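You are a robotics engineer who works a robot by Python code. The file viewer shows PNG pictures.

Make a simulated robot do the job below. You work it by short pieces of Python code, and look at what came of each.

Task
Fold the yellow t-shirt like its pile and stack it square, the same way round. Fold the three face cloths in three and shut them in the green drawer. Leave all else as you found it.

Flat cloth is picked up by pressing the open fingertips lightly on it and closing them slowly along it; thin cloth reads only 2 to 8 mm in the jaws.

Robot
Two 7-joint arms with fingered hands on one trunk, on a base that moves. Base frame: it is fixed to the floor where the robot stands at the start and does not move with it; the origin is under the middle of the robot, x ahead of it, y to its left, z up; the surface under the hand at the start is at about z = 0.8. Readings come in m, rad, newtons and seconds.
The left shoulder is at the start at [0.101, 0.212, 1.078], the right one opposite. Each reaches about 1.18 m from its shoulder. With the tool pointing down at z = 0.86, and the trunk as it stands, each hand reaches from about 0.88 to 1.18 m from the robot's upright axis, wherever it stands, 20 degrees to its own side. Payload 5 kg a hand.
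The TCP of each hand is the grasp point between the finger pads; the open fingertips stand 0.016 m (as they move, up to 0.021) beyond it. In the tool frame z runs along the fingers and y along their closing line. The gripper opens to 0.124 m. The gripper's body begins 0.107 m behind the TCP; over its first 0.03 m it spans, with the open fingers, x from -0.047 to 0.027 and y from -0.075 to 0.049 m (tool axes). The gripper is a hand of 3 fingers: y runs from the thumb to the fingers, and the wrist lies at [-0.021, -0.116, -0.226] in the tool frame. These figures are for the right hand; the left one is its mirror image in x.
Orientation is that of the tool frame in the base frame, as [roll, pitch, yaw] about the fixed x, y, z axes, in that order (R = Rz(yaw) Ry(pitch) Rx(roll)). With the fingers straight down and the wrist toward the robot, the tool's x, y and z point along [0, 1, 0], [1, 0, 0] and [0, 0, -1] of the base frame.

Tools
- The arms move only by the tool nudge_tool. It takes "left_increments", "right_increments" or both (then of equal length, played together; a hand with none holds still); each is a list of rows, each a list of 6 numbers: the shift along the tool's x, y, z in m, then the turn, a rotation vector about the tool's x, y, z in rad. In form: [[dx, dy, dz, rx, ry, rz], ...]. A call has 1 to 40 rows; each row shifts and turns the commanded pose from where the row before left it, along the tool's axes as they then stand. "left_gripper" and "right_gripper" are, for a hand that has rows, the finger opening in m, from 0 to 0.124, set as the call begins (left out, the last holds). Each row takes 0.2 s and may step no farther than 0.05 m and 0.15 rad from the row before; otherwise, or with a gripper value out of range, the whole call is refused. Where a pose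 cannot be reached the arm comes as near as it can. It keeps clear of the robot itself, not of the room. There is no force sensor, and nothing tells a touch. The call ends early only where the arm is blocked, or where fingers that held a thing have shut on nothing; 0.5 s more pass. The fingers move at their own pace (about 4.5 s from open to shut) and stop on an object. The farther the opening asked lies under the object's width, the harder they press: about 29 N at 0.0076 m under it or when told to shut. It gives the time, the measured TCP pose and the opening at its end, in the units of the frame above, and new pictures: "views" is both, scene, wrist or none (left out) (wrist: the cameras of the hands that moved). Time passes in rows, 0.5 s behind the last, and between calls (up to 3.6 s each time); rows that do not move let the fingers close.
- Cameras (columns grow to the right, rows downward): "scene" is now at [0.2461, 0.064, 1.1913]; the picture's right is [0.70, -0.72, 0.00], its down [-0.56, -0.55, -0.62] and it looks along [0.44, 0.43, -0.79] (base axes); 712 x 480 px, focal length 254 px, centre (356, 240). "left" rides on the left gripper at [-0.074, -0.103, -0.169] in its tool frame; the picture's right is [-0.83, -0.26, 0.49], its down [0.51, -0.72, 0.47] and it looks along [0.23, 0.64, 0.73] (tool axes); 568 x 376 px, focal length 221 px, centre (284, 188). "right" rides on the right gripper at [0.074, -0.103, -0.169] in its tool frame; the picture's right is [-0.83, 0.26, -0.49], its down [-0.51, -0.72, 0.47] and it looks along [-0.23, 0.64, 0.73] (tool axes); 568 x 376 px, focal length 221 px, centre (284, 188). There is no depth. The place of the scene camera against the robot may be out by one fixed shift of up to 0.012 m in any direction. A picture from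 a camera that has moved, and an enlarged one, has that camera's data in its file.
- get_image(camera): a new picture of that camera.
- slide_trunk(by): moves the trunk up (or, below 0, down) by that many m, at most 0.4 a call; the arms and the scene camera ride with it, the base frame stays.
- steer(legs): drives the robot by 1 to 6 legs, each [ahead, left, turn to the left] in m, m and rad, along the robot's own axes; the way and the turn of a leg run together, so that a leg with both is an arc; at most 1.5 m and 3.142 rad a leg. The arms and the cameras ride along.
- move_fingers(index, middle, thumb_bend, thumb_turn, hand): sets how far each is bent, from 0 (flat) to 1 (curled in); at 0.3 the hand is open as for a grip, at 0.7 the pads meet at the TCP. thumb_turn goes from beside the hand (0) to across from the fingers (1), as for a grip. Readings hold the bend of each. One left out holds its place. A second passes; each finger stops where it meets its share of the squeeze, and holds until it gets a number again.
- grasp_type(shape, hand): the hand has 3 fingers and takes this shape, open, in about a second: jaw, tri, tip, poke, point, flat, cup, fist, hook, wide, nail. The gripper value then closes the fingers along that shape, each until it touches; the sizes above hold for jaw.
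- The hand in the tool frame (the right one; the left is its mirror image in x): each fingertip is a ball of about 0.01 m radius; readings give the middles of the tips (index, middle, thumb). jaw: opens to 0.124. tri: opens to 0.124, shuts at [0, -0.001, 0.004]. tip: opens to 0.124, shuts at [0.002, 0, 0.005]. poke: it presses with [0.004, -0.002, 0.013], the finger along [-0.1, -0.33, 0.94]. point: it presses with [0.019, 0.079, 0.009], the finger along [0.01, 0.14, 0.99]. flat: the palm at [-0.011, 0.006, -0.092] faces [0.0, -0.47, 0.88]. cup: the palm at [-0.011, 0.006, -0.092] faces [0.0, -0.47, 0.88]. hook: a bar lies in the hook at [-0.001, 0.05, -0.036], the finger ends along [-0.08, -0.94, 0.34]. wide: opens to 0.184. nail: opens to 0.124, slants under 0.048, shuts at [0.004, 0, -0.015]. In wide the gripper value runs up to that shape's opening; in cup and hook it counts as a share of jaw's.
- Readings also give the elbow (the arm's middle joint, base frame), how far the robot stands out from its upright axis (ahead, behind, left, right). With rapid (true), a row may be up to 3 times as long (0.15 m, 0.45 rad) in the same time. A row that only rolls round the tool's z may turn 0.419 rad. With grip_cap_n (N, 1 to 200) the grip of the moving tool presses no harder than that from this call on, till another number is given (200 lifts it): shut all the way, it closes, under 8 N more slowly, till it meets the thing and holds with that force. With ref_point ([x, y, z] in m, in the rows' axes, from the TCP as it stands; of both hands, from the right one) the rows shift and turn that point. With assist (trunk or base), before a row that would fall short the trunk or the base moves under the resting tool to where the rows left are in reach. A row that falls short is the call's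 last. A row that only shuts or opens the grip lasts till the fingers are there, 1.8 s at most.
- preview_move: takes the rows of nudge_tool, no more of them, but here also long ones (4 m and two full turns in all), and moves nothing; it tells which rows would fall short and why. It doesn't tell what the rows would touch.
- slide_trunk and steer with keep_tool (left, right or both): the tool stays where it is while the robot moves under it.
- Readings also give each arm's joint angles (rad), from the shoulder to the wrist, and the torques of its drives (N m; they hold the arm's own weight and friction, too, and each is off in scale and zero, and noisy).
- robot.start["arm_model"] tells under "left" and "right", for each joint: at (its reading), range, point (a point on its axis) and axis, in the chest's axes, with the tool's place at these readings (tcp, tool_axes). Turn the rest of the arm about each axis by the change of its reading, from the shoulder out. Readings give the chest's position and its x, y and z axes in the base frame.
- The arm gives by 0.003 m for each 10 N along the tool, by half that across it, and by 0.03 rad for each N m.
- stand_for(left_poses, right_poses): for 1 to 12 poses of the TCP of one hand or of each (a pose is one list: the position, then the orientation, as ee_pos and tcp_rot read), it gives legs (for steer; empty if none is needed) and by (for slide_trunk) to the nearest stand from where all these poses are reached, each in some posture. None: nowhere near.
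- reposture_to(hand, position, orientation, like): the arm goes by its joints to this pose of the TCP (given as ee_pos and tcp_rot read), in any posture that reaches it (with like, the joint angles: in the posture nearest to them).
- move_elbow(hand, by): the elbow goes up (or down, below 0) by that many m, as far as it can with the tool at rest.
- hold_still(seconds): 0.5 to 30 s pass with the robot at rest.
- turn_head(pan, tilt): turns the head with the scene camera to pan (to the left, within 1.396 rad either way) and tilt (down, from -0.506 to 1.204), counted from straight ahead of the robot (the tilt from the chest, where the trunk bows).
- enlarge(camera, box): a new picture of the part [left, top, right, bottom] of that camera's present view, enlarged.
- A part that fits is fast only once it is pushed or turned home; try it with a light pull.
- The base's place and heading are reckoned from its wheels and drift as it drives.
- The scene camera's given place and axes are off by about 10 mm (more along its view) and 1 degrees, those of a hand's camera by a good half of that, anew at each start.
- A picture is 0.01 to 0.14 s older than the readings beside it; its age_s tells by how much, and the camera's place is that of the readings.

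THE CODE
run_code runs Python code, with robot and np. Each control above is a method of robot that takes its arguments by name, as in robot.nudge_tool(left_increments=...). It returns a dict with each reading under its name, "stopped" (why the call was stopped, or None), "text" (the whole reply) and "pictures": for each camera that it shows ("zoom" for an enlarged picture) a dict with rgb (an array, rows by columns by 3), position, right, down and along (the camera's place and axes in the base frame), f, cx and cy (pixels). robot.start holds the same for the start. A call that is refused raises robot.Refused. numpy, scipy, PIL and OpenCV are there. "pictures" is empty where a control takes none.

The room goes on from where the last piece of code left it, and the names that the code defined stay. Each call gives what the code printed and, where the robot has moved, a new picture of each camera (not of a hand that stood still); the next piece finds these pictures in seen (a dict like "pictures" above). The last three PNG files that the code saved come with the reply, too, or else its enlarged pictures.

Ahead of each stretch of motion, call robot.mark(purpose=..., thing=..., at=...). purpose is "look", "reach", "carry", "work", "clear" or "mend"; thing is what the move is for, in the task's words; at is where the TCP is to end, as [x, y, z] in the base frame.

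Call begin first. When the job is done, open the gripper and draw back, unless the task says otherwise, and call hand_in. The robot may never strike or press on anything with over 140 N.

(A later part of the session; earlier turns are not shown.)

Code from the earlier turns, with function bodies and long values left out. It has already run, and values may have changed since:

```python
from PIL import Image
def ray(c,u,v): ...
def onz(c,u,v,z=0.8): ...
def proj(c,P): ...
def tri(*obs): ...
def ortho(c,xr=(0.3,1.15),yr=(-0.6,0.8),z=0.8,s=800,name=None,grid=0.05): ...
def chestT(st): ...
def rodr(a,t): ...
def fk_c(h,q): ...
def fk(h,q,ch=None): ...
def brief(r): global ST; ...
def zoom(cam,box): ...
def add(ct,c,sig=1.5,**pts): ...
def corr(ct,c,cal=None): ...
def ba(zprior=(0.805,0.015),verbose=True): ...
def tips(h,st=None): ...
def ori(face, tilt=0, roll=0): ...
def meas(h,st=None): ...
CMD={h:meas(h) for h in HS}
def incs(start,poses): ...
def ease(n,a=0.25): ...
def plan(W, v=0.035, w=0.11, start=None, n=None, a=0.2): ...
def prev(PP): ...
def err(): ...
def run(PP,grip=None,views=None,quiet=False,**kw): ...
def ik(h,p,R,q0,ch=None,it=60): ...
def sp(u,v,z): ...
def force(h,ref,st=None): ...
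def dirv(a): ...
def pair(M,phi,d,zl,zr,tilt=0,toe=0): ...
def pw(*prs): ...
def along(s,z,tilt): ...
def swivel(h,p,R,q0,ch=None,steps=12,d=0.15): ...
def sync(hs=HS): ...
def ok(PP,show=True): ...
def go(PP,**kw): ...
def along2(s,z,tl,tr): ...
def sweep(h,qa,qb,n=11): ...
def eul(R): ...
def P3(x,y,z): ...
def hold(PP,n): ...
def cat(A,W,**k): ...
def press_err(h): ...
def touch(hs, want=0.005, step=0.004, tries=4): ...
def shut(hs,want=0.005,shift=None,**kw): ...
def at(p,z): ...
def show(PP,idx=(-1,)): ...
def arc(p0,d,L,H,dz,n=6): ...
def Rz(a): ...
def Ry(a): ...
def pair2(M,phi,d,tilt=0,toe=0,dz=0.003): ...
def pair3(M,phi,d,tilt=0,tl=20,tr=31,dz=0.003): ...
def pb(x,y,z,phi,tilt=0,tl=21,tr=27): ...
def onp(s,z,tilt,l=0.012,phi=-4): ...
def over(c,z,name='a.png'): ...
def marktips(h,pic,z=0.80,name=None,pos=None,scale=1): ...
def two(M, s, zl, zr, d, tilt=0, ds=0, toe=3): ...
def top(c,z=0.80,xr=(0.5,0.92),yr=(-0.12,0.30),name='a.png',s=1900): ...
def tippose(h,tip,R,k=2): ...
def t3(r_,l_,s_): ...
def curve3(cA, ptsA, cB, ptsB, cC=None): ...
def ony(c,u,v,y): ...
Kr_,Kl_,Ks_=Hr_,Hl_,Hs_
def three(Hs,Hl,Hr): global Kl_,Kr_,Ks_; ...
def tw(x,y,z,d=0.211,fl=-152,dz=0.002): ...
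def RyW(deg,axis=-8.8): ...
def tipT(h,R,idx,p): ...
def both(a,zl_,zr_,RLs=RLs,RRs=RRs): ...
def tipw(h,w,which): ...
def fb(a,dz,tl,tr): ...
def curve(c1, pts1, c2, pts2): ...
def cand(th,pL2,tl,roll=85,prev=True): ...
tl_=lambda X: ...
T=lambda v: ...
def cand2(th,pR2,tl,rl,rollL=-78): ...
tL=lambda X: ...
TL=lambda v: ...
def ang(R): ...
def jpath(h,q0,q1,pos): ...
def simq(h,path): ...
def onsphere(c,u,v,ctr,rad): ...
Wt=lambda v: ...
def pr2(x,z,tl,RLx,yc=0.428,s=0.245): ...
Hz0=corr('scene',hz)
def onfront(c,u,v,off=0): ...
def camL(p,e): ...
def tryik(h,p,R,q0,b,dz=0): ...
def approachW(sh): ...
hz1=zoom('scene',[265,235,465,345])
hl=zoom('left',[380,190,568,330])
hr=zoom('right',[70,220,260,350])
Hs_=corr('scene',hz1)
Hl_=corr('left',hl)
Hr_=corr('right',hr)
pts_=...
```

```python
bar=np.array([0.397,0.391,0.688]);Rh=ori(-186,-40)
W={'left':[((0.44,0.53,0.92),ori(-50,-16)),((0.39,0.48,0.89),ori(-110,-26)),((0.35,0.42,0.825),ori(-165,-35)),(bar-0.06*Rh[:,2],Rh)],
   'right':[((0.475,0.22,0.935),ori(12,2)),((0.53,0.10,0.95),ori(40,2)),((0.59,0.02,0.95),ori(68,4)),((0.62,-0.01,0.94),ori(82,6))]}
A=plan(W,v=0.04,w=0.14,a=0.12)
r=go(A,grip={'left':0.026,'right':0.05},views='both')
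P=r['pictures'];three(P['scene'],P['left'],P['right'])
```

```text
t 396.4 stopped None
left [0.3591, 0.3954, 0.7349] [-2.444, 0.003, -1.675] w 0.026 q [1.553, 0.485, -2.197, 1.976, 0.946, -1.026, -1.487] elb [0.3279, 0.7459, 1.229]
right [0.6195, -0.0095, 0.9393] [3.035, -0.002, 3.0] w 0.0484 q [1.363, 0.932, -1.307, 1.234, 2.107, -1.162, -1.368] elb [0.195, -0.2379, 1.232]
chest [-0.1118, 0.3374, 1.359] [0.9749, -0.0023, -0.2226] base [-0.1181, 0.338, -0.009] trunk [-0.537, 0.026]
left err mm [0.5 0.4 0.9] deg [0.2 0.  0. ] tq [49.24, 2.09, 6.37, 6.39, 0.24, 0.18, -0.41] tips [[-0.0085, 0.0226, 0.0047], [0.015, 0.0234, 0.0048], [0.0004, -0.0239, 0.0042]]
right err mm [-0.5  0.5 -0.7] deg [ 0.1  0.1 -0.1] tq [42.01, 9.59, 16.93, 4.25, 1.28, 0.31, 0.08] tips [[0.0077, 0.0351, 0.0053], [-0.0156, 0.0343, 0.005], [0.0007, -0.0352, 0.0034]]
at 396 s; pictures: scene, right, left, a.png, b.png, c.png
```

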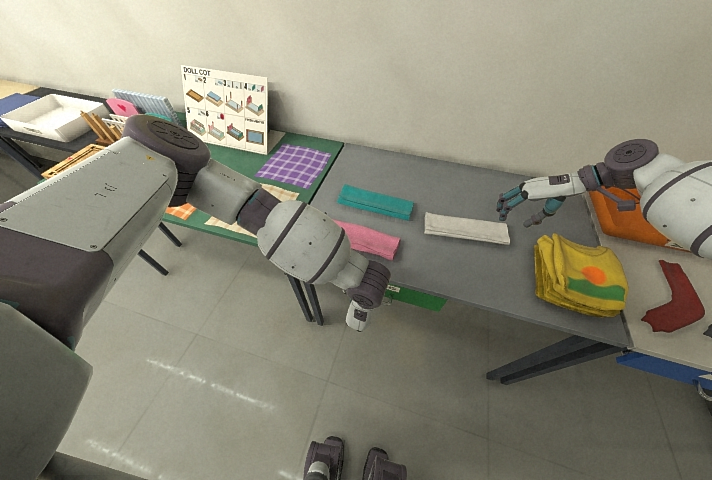

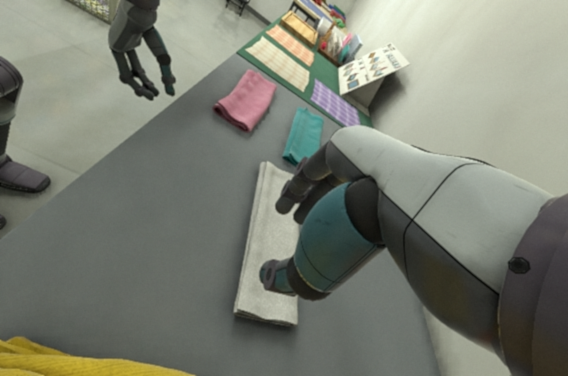

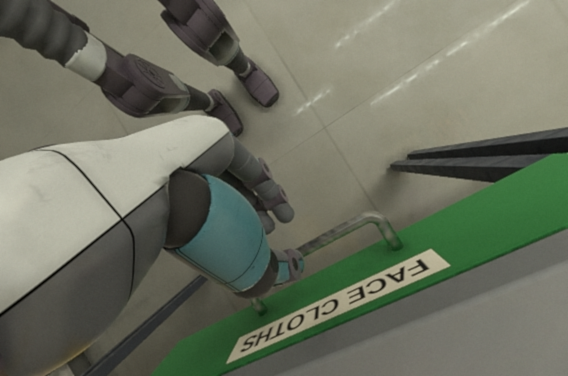

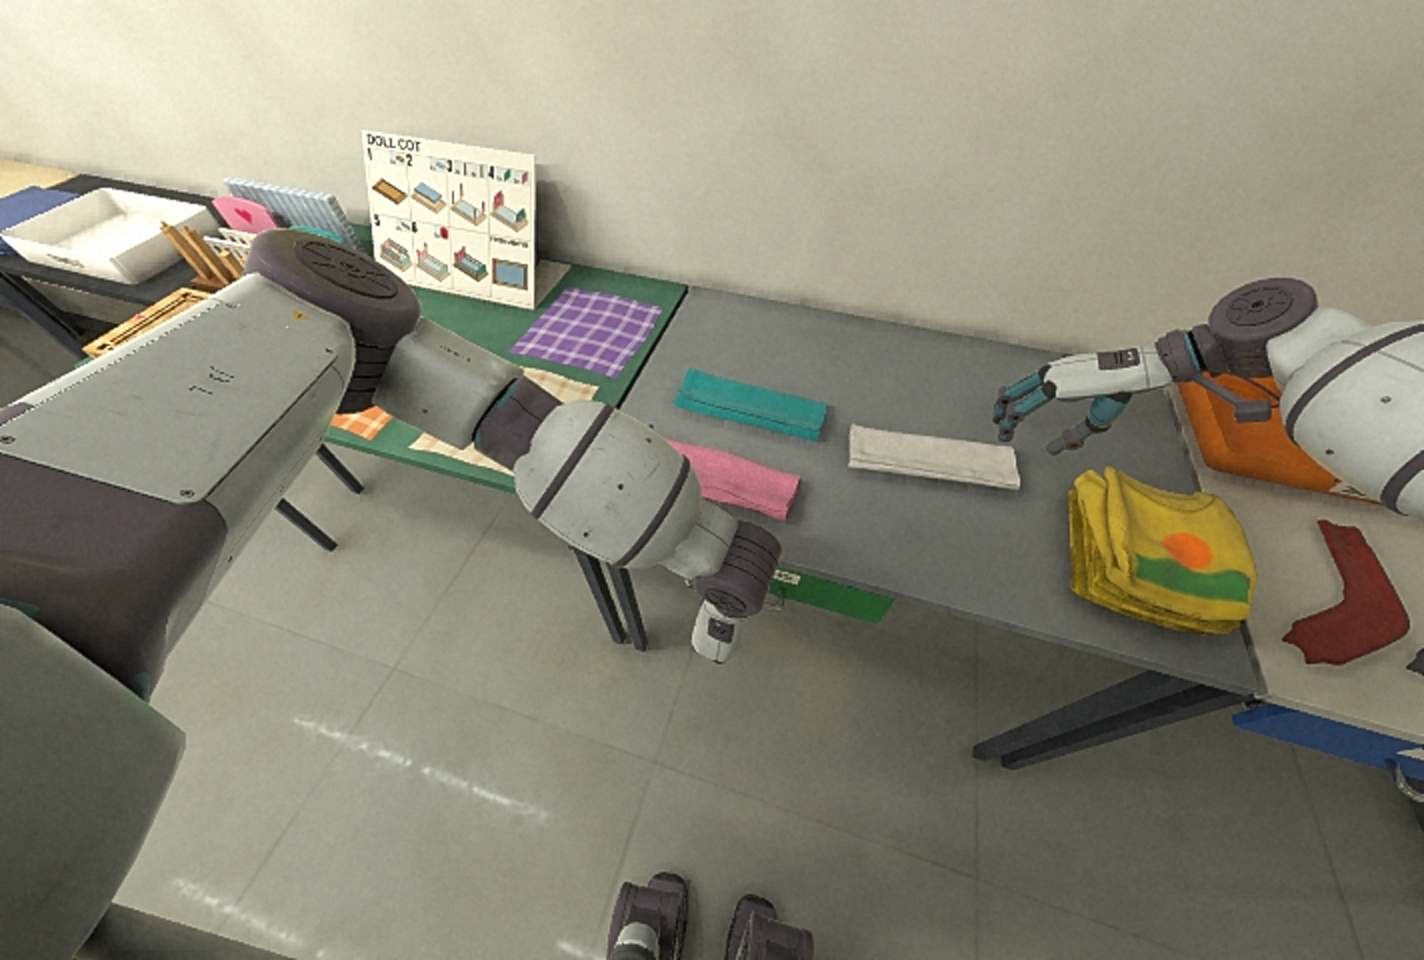

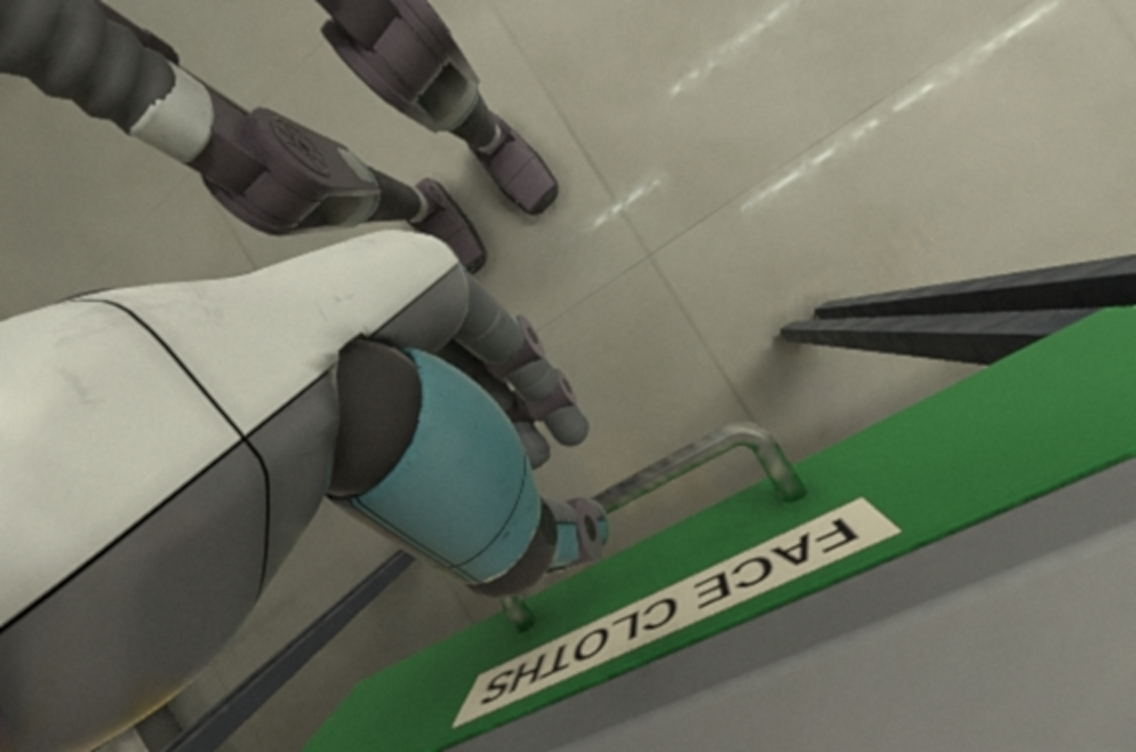

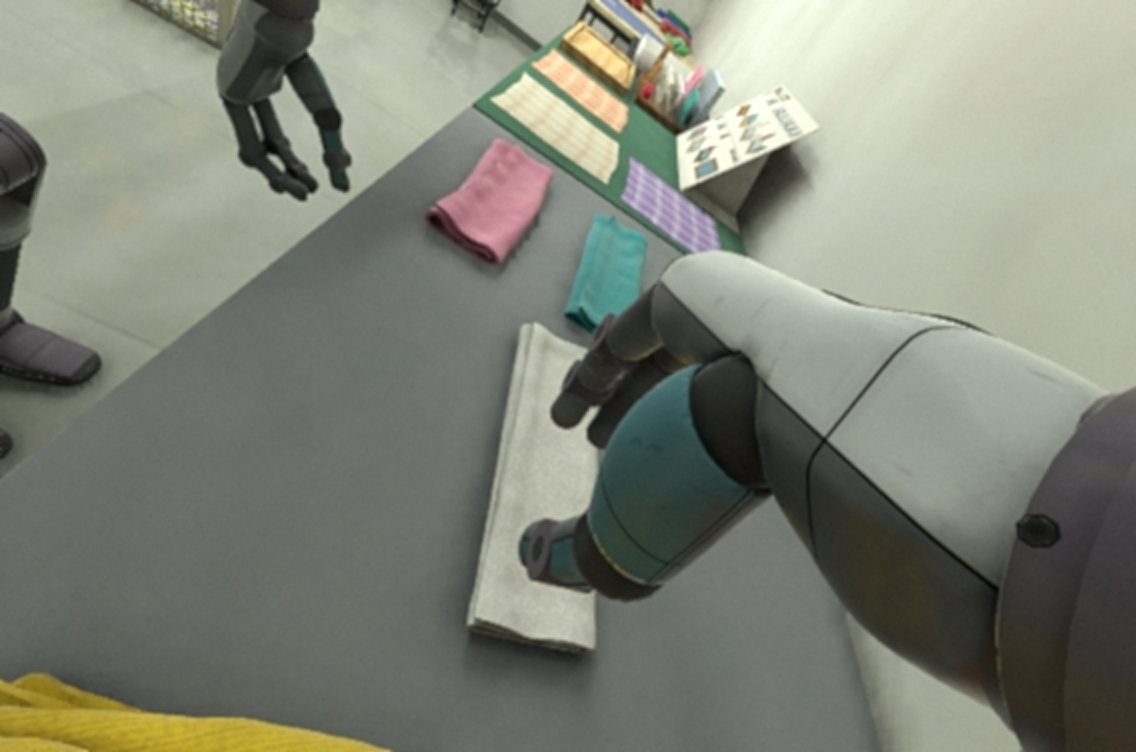

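```python
pLm,RLm=meas('left')
hl2=zoom('left',[215,195,465,370]);Image.fromarray(hl2['rgb']).save('b.png');Hl2=corr('left',hl2)
new={'label TL':(902,531),'label BL':(862,498),'label TR':(452,728),'label BR':(482,662),'L base':(793,492),'R base':(524,623),'L bend':(750,429)}
for n,c in new.items():
    a,b,_=pts_[n];X,e=tri((Kl_,c[0]/2,c[1]/2),(Hl_,*b));X2,e2=tri((Kl_,c[0]/2,c[1]/2),(Hs_,*a));X3,e3=tri((Kl_,c[0]/2,c[1]/2),(Hs_,*a),(Hl_,*b))
    print(n,'L+L',X.round(4),e,'L+S',X2.round(4),e2,'all',X3.round(4),tL(X3))
for z in(0.68,0.688,0.696): print(z,onz(Kl_,650/2,478/2,z).round(4),tL(onz(Kl_,650/2,478/2,z)),np.linalg.norm(onz(Kl_,793/2,492/2,z)-onz(Kl_,524/2,623/2,z)))
```

```text
label TL L+L [0.452  0.4921 0.7303] [0.0022, 0.0022] L+S [0.4827 0.5013 0.6806] [0.0002, 0.0002] all [0.4515 0.4918 0.7338] [-0.1055 -0.0618  0.0537]
label BL L+L [0.4543 0.4924 0.6912] [0.0023, 0.0023] L+S [0.4756 0.4991 0.6541] [0.0021, 0.0021] all [0.4529 0.4919 0.6977] [-0.1056 -0.0397  0.0822]
label TR L+L [0.4307 0.2738 0.7342] [0.003, 0.003] L+S [0.4225 0.2877 0.7501] [0.002, 0.002] all [0.426  0.2858 0.7478] [ 0.102  -0.0682  0.0399]
label BR L+L [0.4347 0.2611 0.6775] [0.0038, 0.0038] L+S [0.4225 0.2871 0.7131] [0.0048, 0.0048] all [0.4264 0.2846 0.7104] [ 0.1032 -0.0446  0.0689]
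L base L+L [0.4541 0.4697 0.6484] [0.002, 0.002] L+S [0.4329 0.4695 0.703 ] [0.0036, 0.0036] all [0.4463 0.4705 0.677 ] [-0.0836 -0.0231  0.0953]
R base L+L [0.4325 0.2922 0.6646] [0.0035, 0.0035] L+S [0.4219 0.3086 0.6931] [0.0025, 0.0025] all [0.4263 0.3065 0.6883] [ 0.0815 -0.0285  0.0844]
L bend L+L [0.41   0.4713 0.6518] [0.0028, 0.0028] L+S [0.3943 0.4715 0.7074] [0.0015, 0.0015] all [0.404  0.4721 0.6851] [-0.0808  0.004   0.0619]
0.68 [0.3938 0.4157 0.68  ] [-0.0237  0.0105  0.0629] 0.171381757248786
0.688 [0.3918 0.4175 0.688 ] [-0.0252  0.007   0.0554] 0.16560861574825472
0.696 [0.3898 0.4192 0.696 ] [-0.0268  0.0036  0.0479] 0.15983547424772332
at 396 s; pictures: b.png
```

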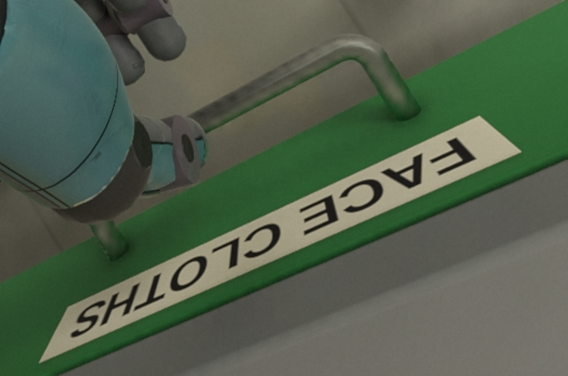

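```python
p0,R0_=CMD['left']
PP=plan({'left':[(T([0,0.006,0.02]),R0_),(T([0,0.007,0.057]),R0_)]},v=0.015)
r=go(PP,views='both')
hl2=zoom('left',[215,165,415,320]);Image.fromarray(hl2['rgb']).save('b.png');Hl3=corr('left',hl2)
```

```text
t 397.8 stopped None
left [0.3895, 0.3921, 0.6864] [-2.445, 0.003, -1.675] w 0.0249 q [1.497, 0.443, -2.199, 1.822, 0.965, -0.958, -1.562] elb [0.3269, 0.7271, 1.2039]
right [0.6193, -0.0097, 0.9395] [3.035, -0.002, 3.0] w 0.0484 q [1.365, 0.932, -1.309, 1.234, 2.107, -1.162, -1.368] elb [0.195, -0.2379, 1.232]
chest [-0.1119, 0.3373, 1.359] [0.9749, -0.0023, -0.2227] base [-0.1181, 0.338, -0.009] trunk [-0.537, 0.026]
left err mm [-0.2  0.3  0.6] deg [0.2 0.1 0. ] tq [52.32, 3.37, 6.31, 5.04, 0.18, 0.19, -0.48] tips [[-0.0085, 0.0226, 0.0047], [0.015, 0.0234, 0.0048], [0.0004, -0.0239, 0.0042]]
right err mm [-0.7  0.3 -0.5] deg [ 0.1  0.1 -0.1] tq [41.54, 8.26, 16.18, 3.4, 1.38, -0.1, 0.1] tips [[0.0077, 0.0351, 0.0053], [-0.0156, 0.0343, 0.005], [0.0007, -0.0352, 0.0034]]
at 398 s; pictures: scene, left, b.png
```

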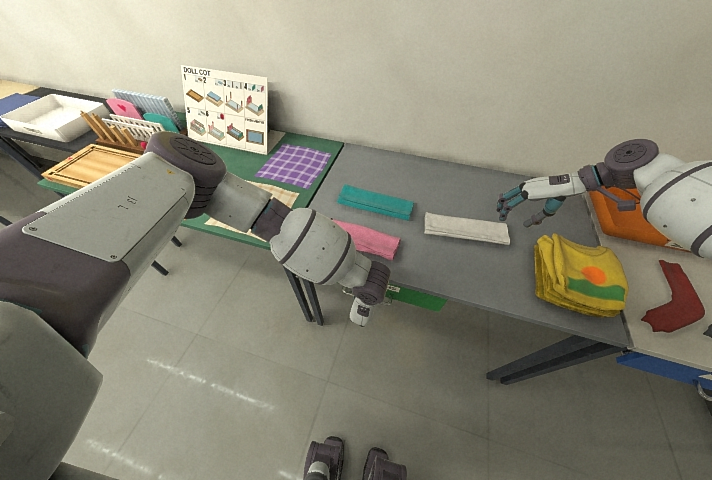

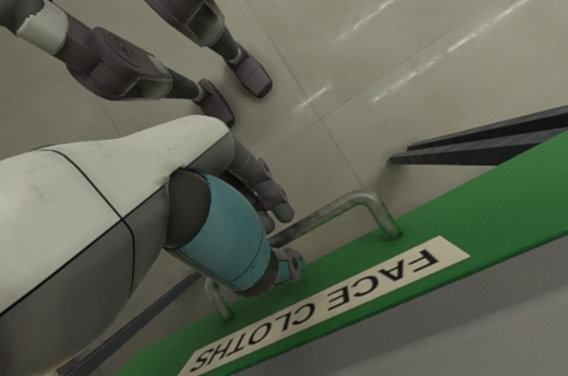

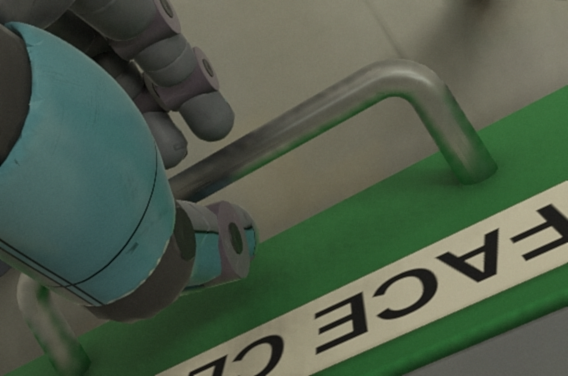

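```python
pLm,RLm=meas('left');K3=corr('left',r['pictures']['left'])
for n,a,b in[('L base',(406,111),(476,173)),('R base',(117,251),(76,367)),('L bend',(356,43),(408,70))]:
    X,e=tri((Hl2,*a),(Hl3,*b));print(n,X.round(4),e,tL(X))
for z in(0.68,0.688,0.696): X=onz(Hl3,225,168,z);print(z,X.round(4),tL(X),np.linalg.norm(onz(Hl3,476,173,z)-onz(Hl3,76,367,z)).round(4),np.linalg.norm(onz(Hl2,406,111,z)-onz(Hl2,117,251,z)).round(4))
```

```text
L base [0.4462 0.471  0.6667] [0.0002, 0.0002] [-0.0843 -0.0241  0.0462]
R base [0.4194 0.3101 0.6933] [0.0002, 0.0002] [ 0.0784 -0.0339  0.019 ]
L bend [0.3971 0.4721 0.6933] [0.0006, 0.0006] [-0.0804 -0.0037 -0.0055]
0.68 [0.3917 0.4006 0.68  ] [-0.0087  0.0031  0.0058] 0.1728 0.1712
0.688 [0.3905 0.4033 0.688 ] [-0.0113 -0.0009 -0.0013] 0.1655 0.1654
0.696 [0.3894 0.406  0.696 ] [-0.0139 -0.0049 -0.0083] 0.1582 0.1596
at 398 s; pictures: none, as the robot has not moved
```

```python
p0,R0_=CMD['left']
PP=hold(plan({'left':[(T([0,0,0.006]),R0_)]},n=2),4)
r=go(PP,grip={'left':0})
fD=dirv(-6.0);lD=dirv(84.0);pH0=CMD['left'][0].copy()
robot.mark(purpose='work',thing='green drawer',at=(pH0-0.31*fD).round(3).tolist())
r=go(plan({'left':[(pH0-0.10*fD,R0_)]},v=0.016,a=0.3),views='both')
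```

```text
t 399.5 stopped None
left [0.3975, 0.3917, 0.683] [-2.445, 0.003, -1.673] w 0.0011 q [1.496, 0.438, -2.197, 1.798, 0.979, -0.949, -1.581] elb [0.328, 0.7252, 1.203]
right [0.6199, -0.0099, 0.9383] [3.035, -0.003, 3.001] w 0.0484 q [1.363, 0.93, -1.309, 1.232, 2.107, -1.162, -1.368] elb [0.195, -0.2379, 1.232]
chest [-0.1113, 0.3372, 1.3591] [0.9749, -0.0023, -0.2225] base [-0.118, 0.338, -0.009] trunk [-0.537, 0.026]
left err mm [3.9 0.3 1.8] deg [0.2 0.1 0.1] tq [40.8, 0.97, 2.63, 9.63, 2.96, 0.24, -0.3] tips [[-0.0088, -0.0002, 0.0036], [0.0157, -0.0007, 0.0008], [-0.0005, -0.0113, 0.0014]]
right err mm [-0.1  0.1 -1.7] deg [ 0.1  0.2 -0.1] tq [40.62, 10.56, 16.34, 3.28, 1.31, 0.11, 0.16] tips [[0.0077, 0.0351, 0.0053], [-0.0156, 0.0343, 0.005], [0.0007, -0.0352, 0.0034]]
t 401.9 stopped None
left [0.2978, 0.4032, 0.683] [-2.445, 0.003, -1.673] w 0.0016 q [1.389, 0.515, -2.178, 1.988, 0.771, -1.073, -1.422] elb [0.297, 0.7581, 1.1659]
right [0.6202, -0.0096, 0.9392] [3.035, -0.002, 3.0] w 0.0484 q [1.363, 0.932, -1.309, 1.234, 2.107, -1.162, -1.368] elb [0.195, -0.2379, 1.232]
chest [-0.1114, 0.3374, 1.3592] [0.975, -0.0022, -0.2224] base [-0.1181, 0.338, -0.009] trunk [-0.537, 0.026]
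left err mm [3.7 1.4 1.8] deg [0.2 0.1 0.1] tq [36.65, 1.52, 3.26, 13.97, 1.93, 1.09, -0.45] tips [[-0.0055, 0.0012, 0.0029], [0.0158, -0.0001, 0.002], [0.0032, -0.0115, 0.0014]]
right err mm [ 0.2  0.4 -0.8] deg [ 0.1  0.1 -0.1] tq [42.15, 10.62, 16.04, 4.22, 1.27, 0.06, -0.1] tips [[0.0077, 0.0351, 0.0053], [-0.0156, 0.0343, 0.005], [0.0007, -0.0352, 0.0034]]
at 402 s; pictures: scene, left
```

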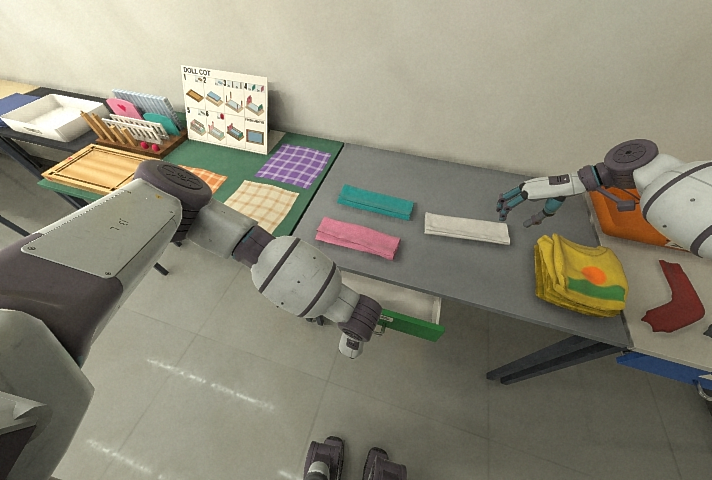

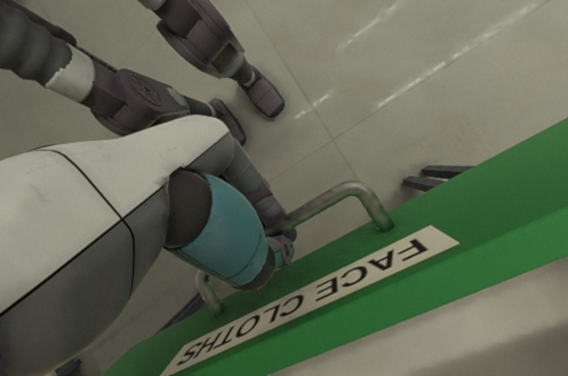

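```python
K4=corr('left',r['pictures']['left'])
a0=onz(K3,395,236,0.688);a1=onz(K4,386,228,0.688);b0=onz(K3,229,317,0.688);b1=onz(K4,218,311,0.688)
print(a1-a0,b1-b0,np.degrees(np.arctan2(*(a0-a1)[[1,0]])),np.degrees(np.arctan2(*(b0-b1)[[1,0]])))
p1=CMD['left'][0].copy();fD=dirv(-5.3);lD=dirv(84.7)
r=go(plan({'left':[(p1-0.10*fD-0.001*lD,R0_)]},v=0.018,a=0.25),views='both')
dz_=zoom('scene',[270,255,480,400]);Image.fromarray(dz_['rgb']).save('a.png')
```

```text
[-0.1018041   0.00920529  0.        ] [-0.10280987  0.00787629  0.        ] -5.166723833954684 -4.38088761954965
t 404.0 stopped None
left [0.1975, 0.4112, 0.6833] [-2.445, -0.001, -1.673] w 0.0 q [1.288, 0.539, -2.22, 2.136, 0.585, -1.183, -1.264] elb [0.27, 0.7689, 1.13]
right [0.62, -0.0097, 0.9393] [3.035, -0.002, 3.0] w 0.0484 q [1.363, 0.93, -1.309, 1.232, 2.107, -1.162, -1.368] elb [0.195, -0.2379, 1.232]
chest [-0.1117, 0.3375, 1.3593] [0.9751, -0.0023, -0.2219] base [-0.1181, 0.338, -0.009] trunk [-0.537, 0.026]
left err mm [3.  1.1 2.1] deg [-0.   0.1  0.1] tq [27.29, 2.12, 0.73, 15.45, 2.45, 2.19, -0.53] tips [[-0.0082, 0.0007, 0.0032], [0.0157, 0.0011, 0.0019], [0.0024, -0.0092, 0.0012]]
right err mm [ 0.   0.3 -0.7] deg [ 0.1  0.1 -0.1] tq [40.69, 8.27, 16.5, 3.94, 1.37, -0.1, 0.07] tips [[0.0077, 0.0351, 0.0053], [-0.0156, 0.0343, 0.005], [0.0007, -0.0352, 0.0034]]
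at 404 s; pictures: scene, left, a.png
```

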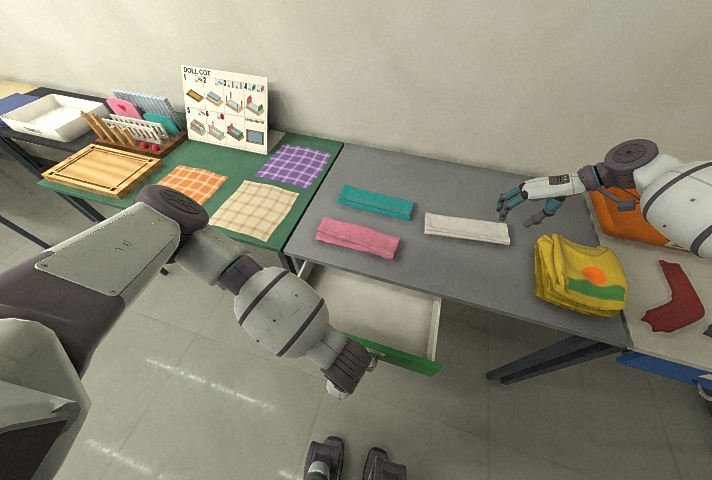

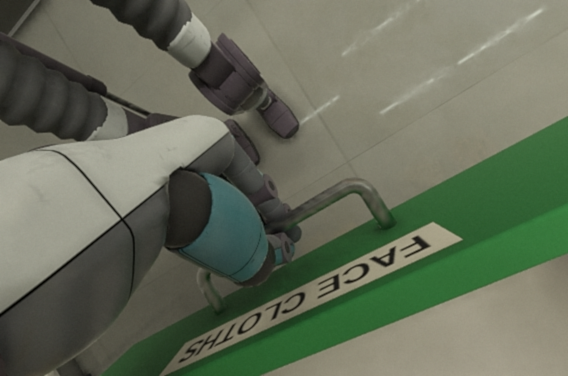

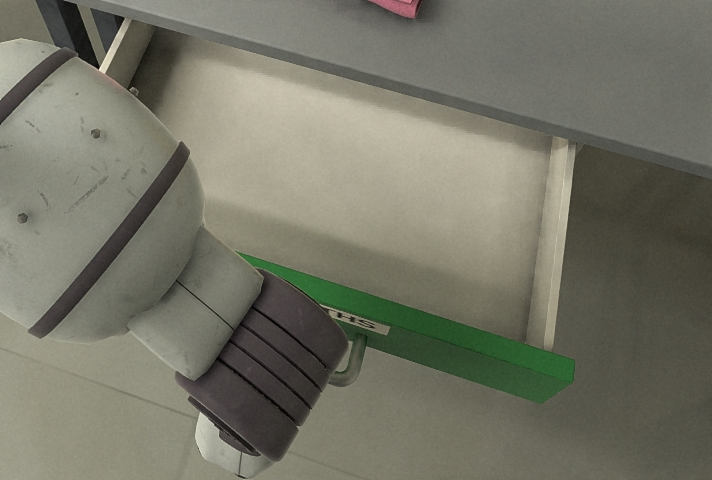

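```python
p1=CMD['left'][0].copy()
r=go(plan({'left':[(p1-0.05*fD-0.0005*lD,R0_)]},v=0.010,a=0.15),views='both')
dz_=zoom('scene',[270,255,480,420]);Image.fromarray(dz_['rgb']).save('a.png')
```

```text
t 405.7 stopped None
left [0.1477, 0.4156, 0.6839] [-2.445, -0.003, -1.673] w 0.0 q [1.187, 0.571, -2.199, 2.196, 0.483, -1.267, -1.237] elb [0.24, 0.782, 1.0989]
right [0.6201, -0.0096, 0.9392] [3.035, -0.003, 3.001] w 0.0484 q [1.361, 0.93, -1.309, 1.232, 2.107, -1.162, -1.368] elb [0.195, -0.2379, 1.232]
chest [-0.1115, 0.3375, 1.3594] [0.9751, -0.0023, -0.2216] base [-0.1181, 0.338, -0.009] trunk [-0.537, 0.026]
left err mm [3.1 1.4 2.7] deg [-0.2  0.1  0.1] tq [22.71, 3.22, -0.48, 17.3, 2.28, 2.05, -0.48] tips [[-0.009, 0.0001, 0.0047], [0.0148, 0.0016, 0.0027], [0.0025, -0.0097, 0.0017]]
right err mm [ 0.1  0.4 -0.8] deg [ 0.1  0.2 -0.1] tq [41.6, 10.23, 16.99, 3.87, 1.13, 0.2, 0.12] tips [[0.0077, 0.0351, 0.0053], [-0.0156, 0.0343, 0.005], [0.0007, -0.0352, 0.0034]]
at 406 s; pictures: scene, left, a.png
```

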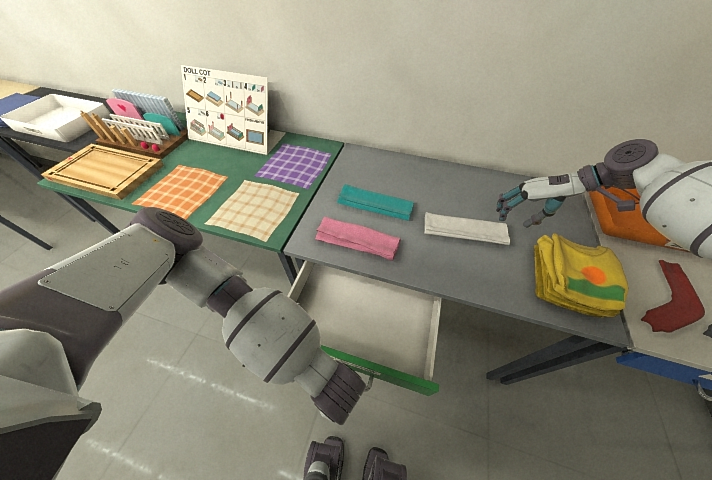

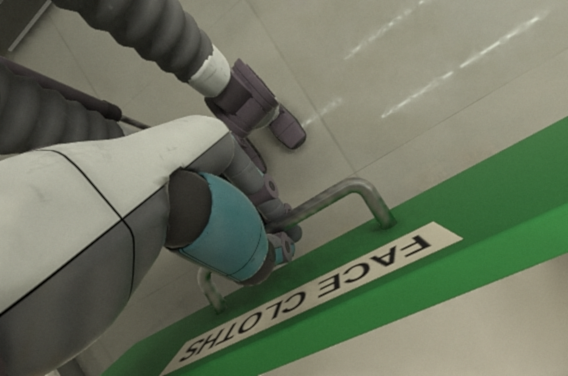

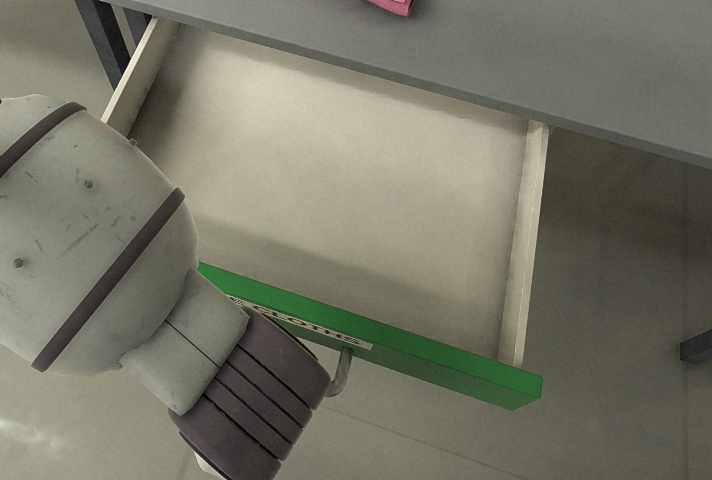

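```python
p1=CMD['left'][0].copy()
r=go(plan({'left':[(p1-0.028*fD+[0,0,0.001],R0_)]},v=0.008,a=0.1),quiet=True)
e_=(meas('left')[0]-CMD['left'][0]);print(e_, r['stopped'])
if e_[0]<0.0045 and not r['stopped']:
    p1=CMD['left'][0].copy()
    r=go(plan({'left':[(p1-0.027*fD,R0_)]},v=0.008,a=0.1),views='both')
dz_=zoom('scene',[270,255,480,440]);Image.fromarray(dz_['rgb']).save('a.png')
```

```text
[0.00254488 0.00153983 0.00209765] None
t 408.2 stopped None
left [0.1057, 0.4196, 0.6829] [-2.453, -0.003, -1.671] w 0.0 q [1.127, 0.571, -2.224, 2.232, 0.407, -1.316, -1.185] elb [0.2241, 0.7831, 1.0788]
right [0.6213, -0.0097, 0.9365] [3.035, -0.005, 3.001] w 0.0484 q [1.361, 0.93, -1.309, 1.23, 2.107, -1.162, -1.37] elb [0.195, -0.2379, 1.232]
chest [-0.1092, 0.3376, 1.3594] [0.9749, -0.0024, -0.2228] base [-0.1179, 0.338, -0.009] trunk [-0.537, 0.026]
left err mm [15.8  0.3  0.7] deg [-0.1  0.6  0.3] tq [-5.99, -0.44, -10.13, 29.58, 10.56, 4.85, -0.06] tips [[-0.0089, -0.0042, 0.0023], [0.0146, -0.0029, 0.0012], [0.0018, -0.0142, 0.0031]]
right err mm [ 1.3  0.3 -3.5] deg [ 0.1  0.3 -0.1] tq [41.18, 10.46, 17.26, 3.41, 1.12, 0.06, 0.16] tips [[0.0077, 0.0351, 0.0053], [-0.0156, 0.0343, 0.005], [0.0007, -0.0352, 0.0034]]
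at 408 s; pictures: scene, left, a.png
```

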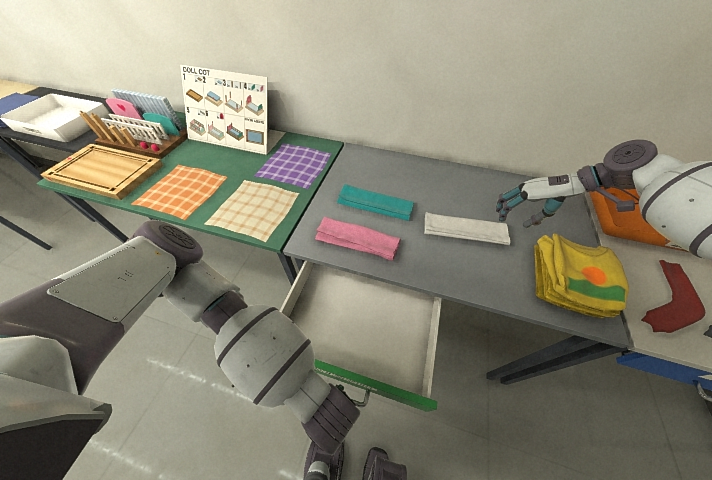

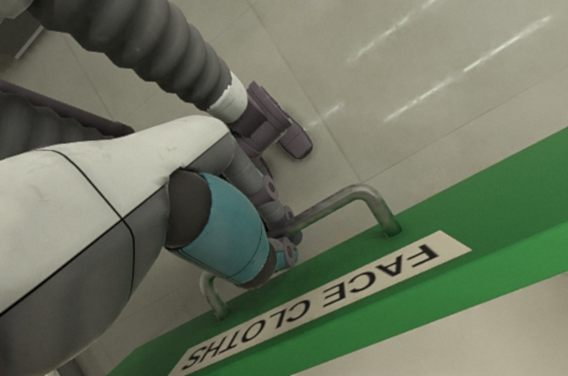

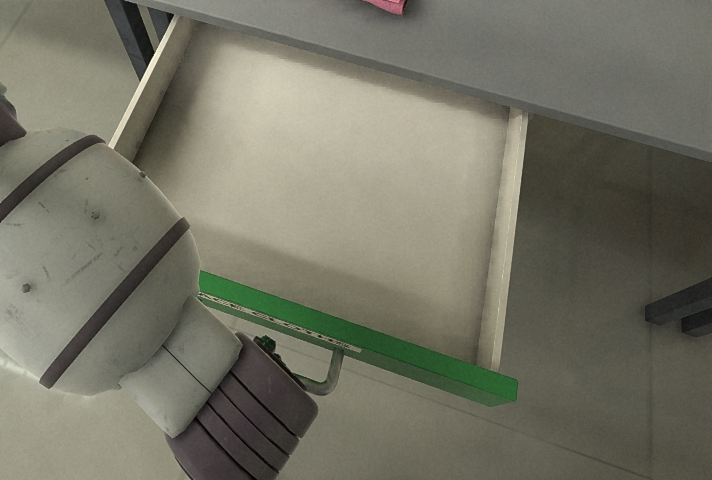

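```python
robot.mark(purpose='clear',thing='green drawer',at=[0.11,0.42,0.80])
pm=meas('left')[0].copy();R0_=CMD['left'][1];p1=pm+0.003*fD
run(plan({'left':[(p1,R0_)]},n=2),quiet=True)
A=hold(plan({'left':[(p1-0.001*fD,R0_)]},n=2),3)
B=cat(A,{'left':[(p1-0.028*R0_[:,2],R0_),(np.array([0.095,0.42,0.79]),ori(-180,-30)),(np.array([0.22,0.39,0.89]),ori(-155,-16)),(np.array([0.45,0.30,0.93]),ori(-120,-6)),(np.array([0.64,0.235,0.92]),ori(-97,4))]},v=0.04,w=0.13)
print(len(B['left']));show(B,(8,14,20,-1));assert ok(B)
r=run({'left':B['left'][:9]},grip={'left':0.026},quiet=True)
robot.mark(purpose='reach',thing='white face cloth',at=[0.68,0.215,0.825])
r=run({'left':B['left'][9:]},grip={'left':0.05},views='both')
Hs=r['pictures']['scene'];Hl=r['pictures']['left'];Hr=robot.get_image(camera='right')['pictures']['right'];three(Hs,Hl,Hr)
```

```text
28
left 8 [ 1.18  0.6  -2.17  2.37  0.55 -1.39 -1.16] 0.0 elb [0.23 0.79 1.1 ] wr [0.06 0.4  1.  ]
left 14 [ 1.43  0.7  -1.71  2.23  1.47 -1.27 -1.13] 0.0 elb [0.27 0.83 1.21] wr [0.3  0.39 1.15]
left 20 [ 1.46  0.52 -1.51  1.67  1.73 -1.17 -1.03] 0.0 elb [0.32 0.76 1.21] wr [0.53 0.37 1.17]
left 27 [ 1.43  0.29 -1.39  1.11  1.85 -1.07 -1.09] 0.0 elb [0.35 0.65 1.19] wr [0.68 0.36 1.14]
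['every row is in reach']
t 417.5 stopped None
left [0.6404, 0.2354, 0.9195] [3.077, -0.002, -0.122] w 0.049 q [1.424, 0.295, -1.388, 1.107, 1.84, -1.07, -1.086] elb [0.3468, 0.653, 1.1908]
right [0.6197, -0.01, 0.9396] [3.035, -0.002, 3.0] w 0.0484 q [1.363, 0.932, -1.309, 1.234, 2.107, -1.162, -1.368] elb [0.195, -0.2378, 1.2321]
chest [-0.1116, 0.3373, 1.3589] [0.975, -0.0023, -0.2222] base [-0.1181, 0.338, -0.009] trunk [-0.537, 0.026]
left err mm [ 0.4  0.4 -0.5] deg [ 0.3 -0.2  0. ] tq [69.17, 0.73, 8.71, 5.8, 1.82, 0.76, -0.51] tips [[-0.009, 0.0344, 0.0046], [0.0165, 0.0356, 0.0047], [0.0009, -0.0353, 0.0032]]
right err mm [-0.3 -0.  -0.4] deg [ 0.1  0.1 -0.1] tq [40.78, 9.59, 15.59, 3.34, 1.51, -0.14, -0.11] tips [[0.0077, 0.0351, 0.0053], [-0.0156, 0.0343, 0.005], [0.0007, -0.0352, 0.0034]]
at 418 s; pictures: scene, left, a.png, b.png, c.png
```

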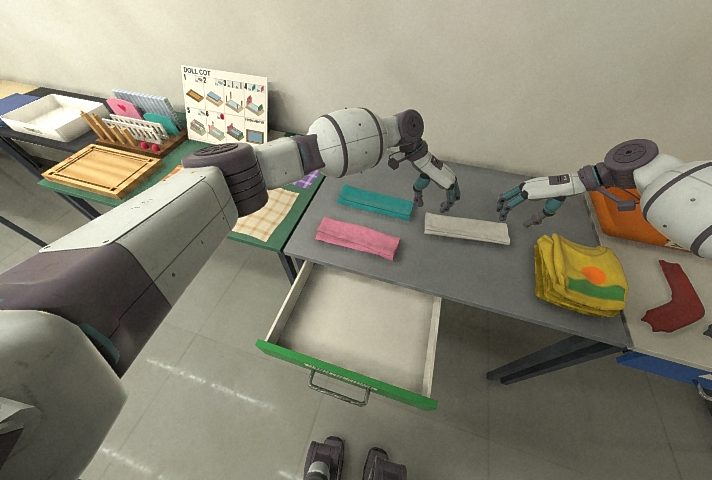

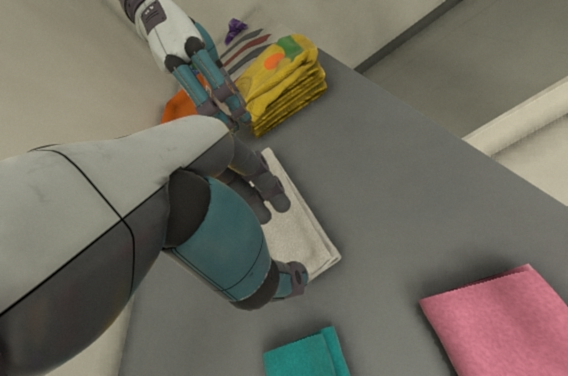

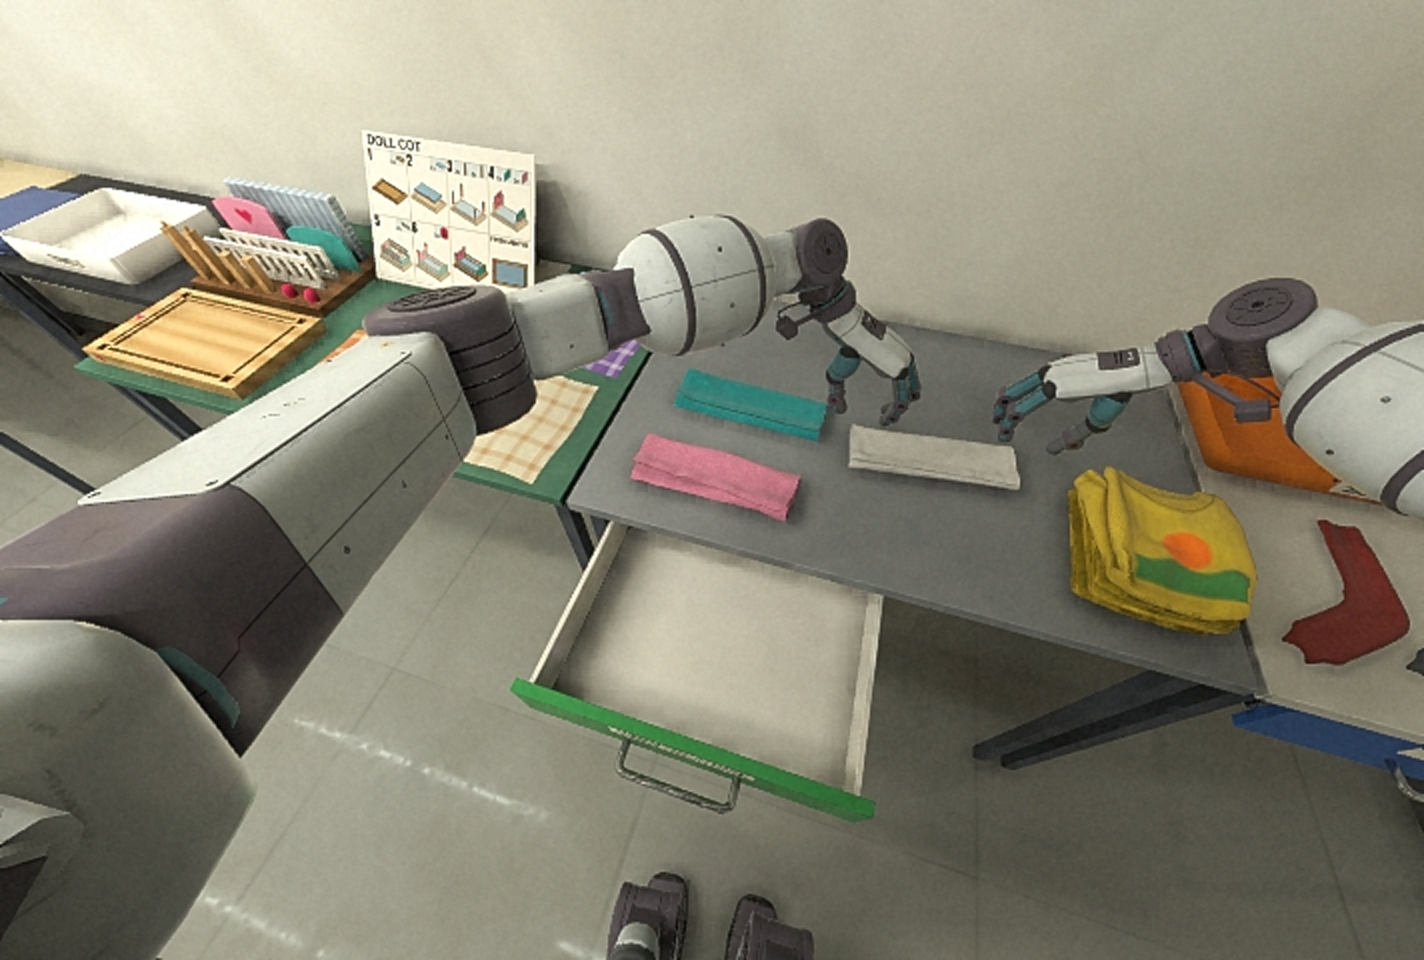

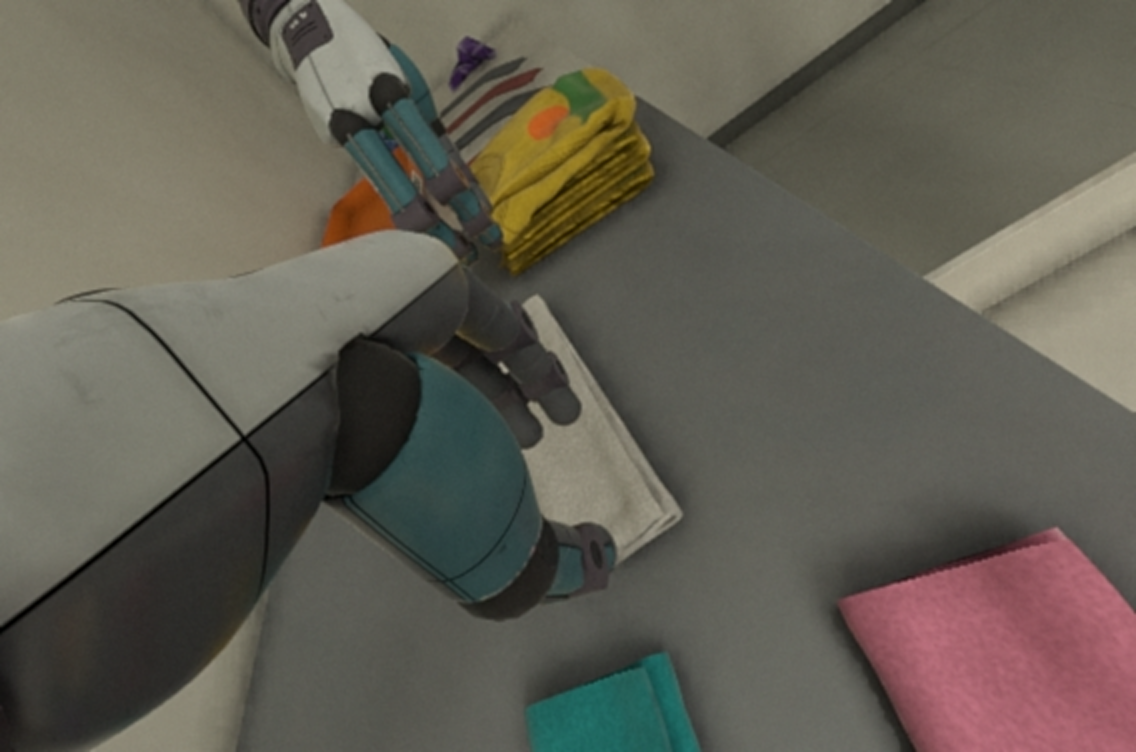

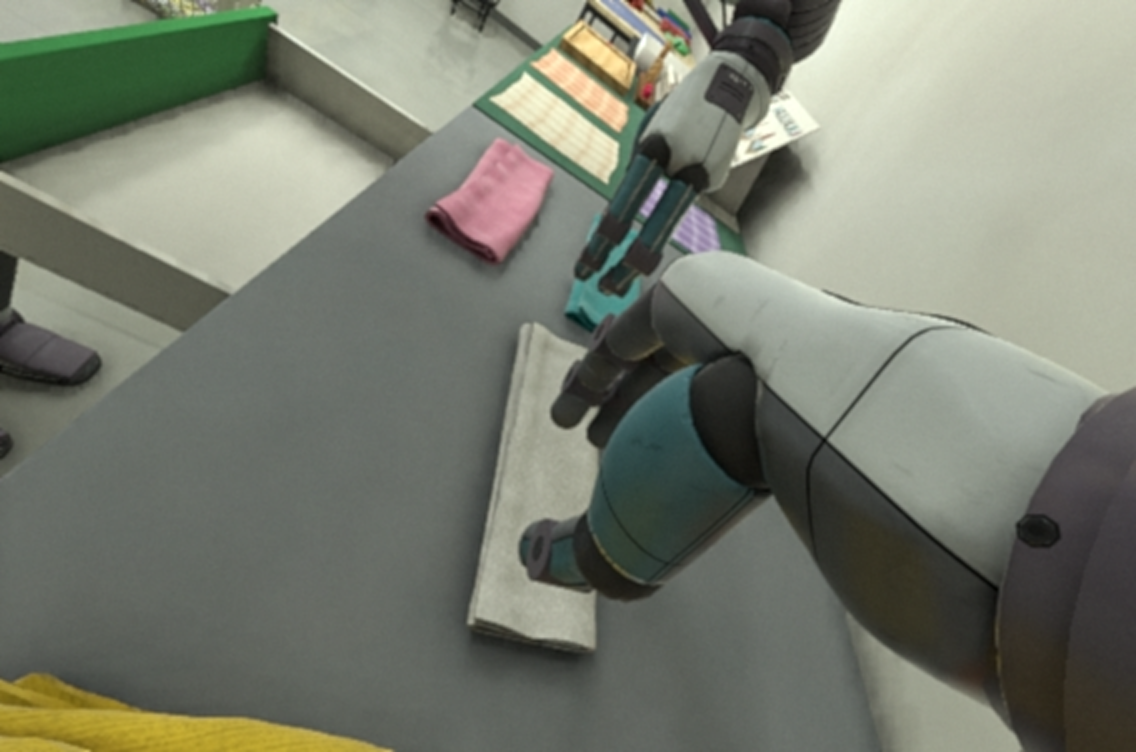

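```python
dz_=zoom('scene',[245,250,455,425]);Image.fromarray(dz_['rgb']).save('a.png');Dz=corr('scene',dz_)
dr_=zoom('right',[0,0,240,175]);Image.fromarray(dr_['rgb']).save('c.png');Dr=corr('right',dr_)
wz=zoom('scene',[410,190,530,270]);Image.fromarray(wz['rgb']).save('b.png');Wz=corr('scene',wz)
```

```text
at 418 s; pictures: a.png, c.png, b.png
```

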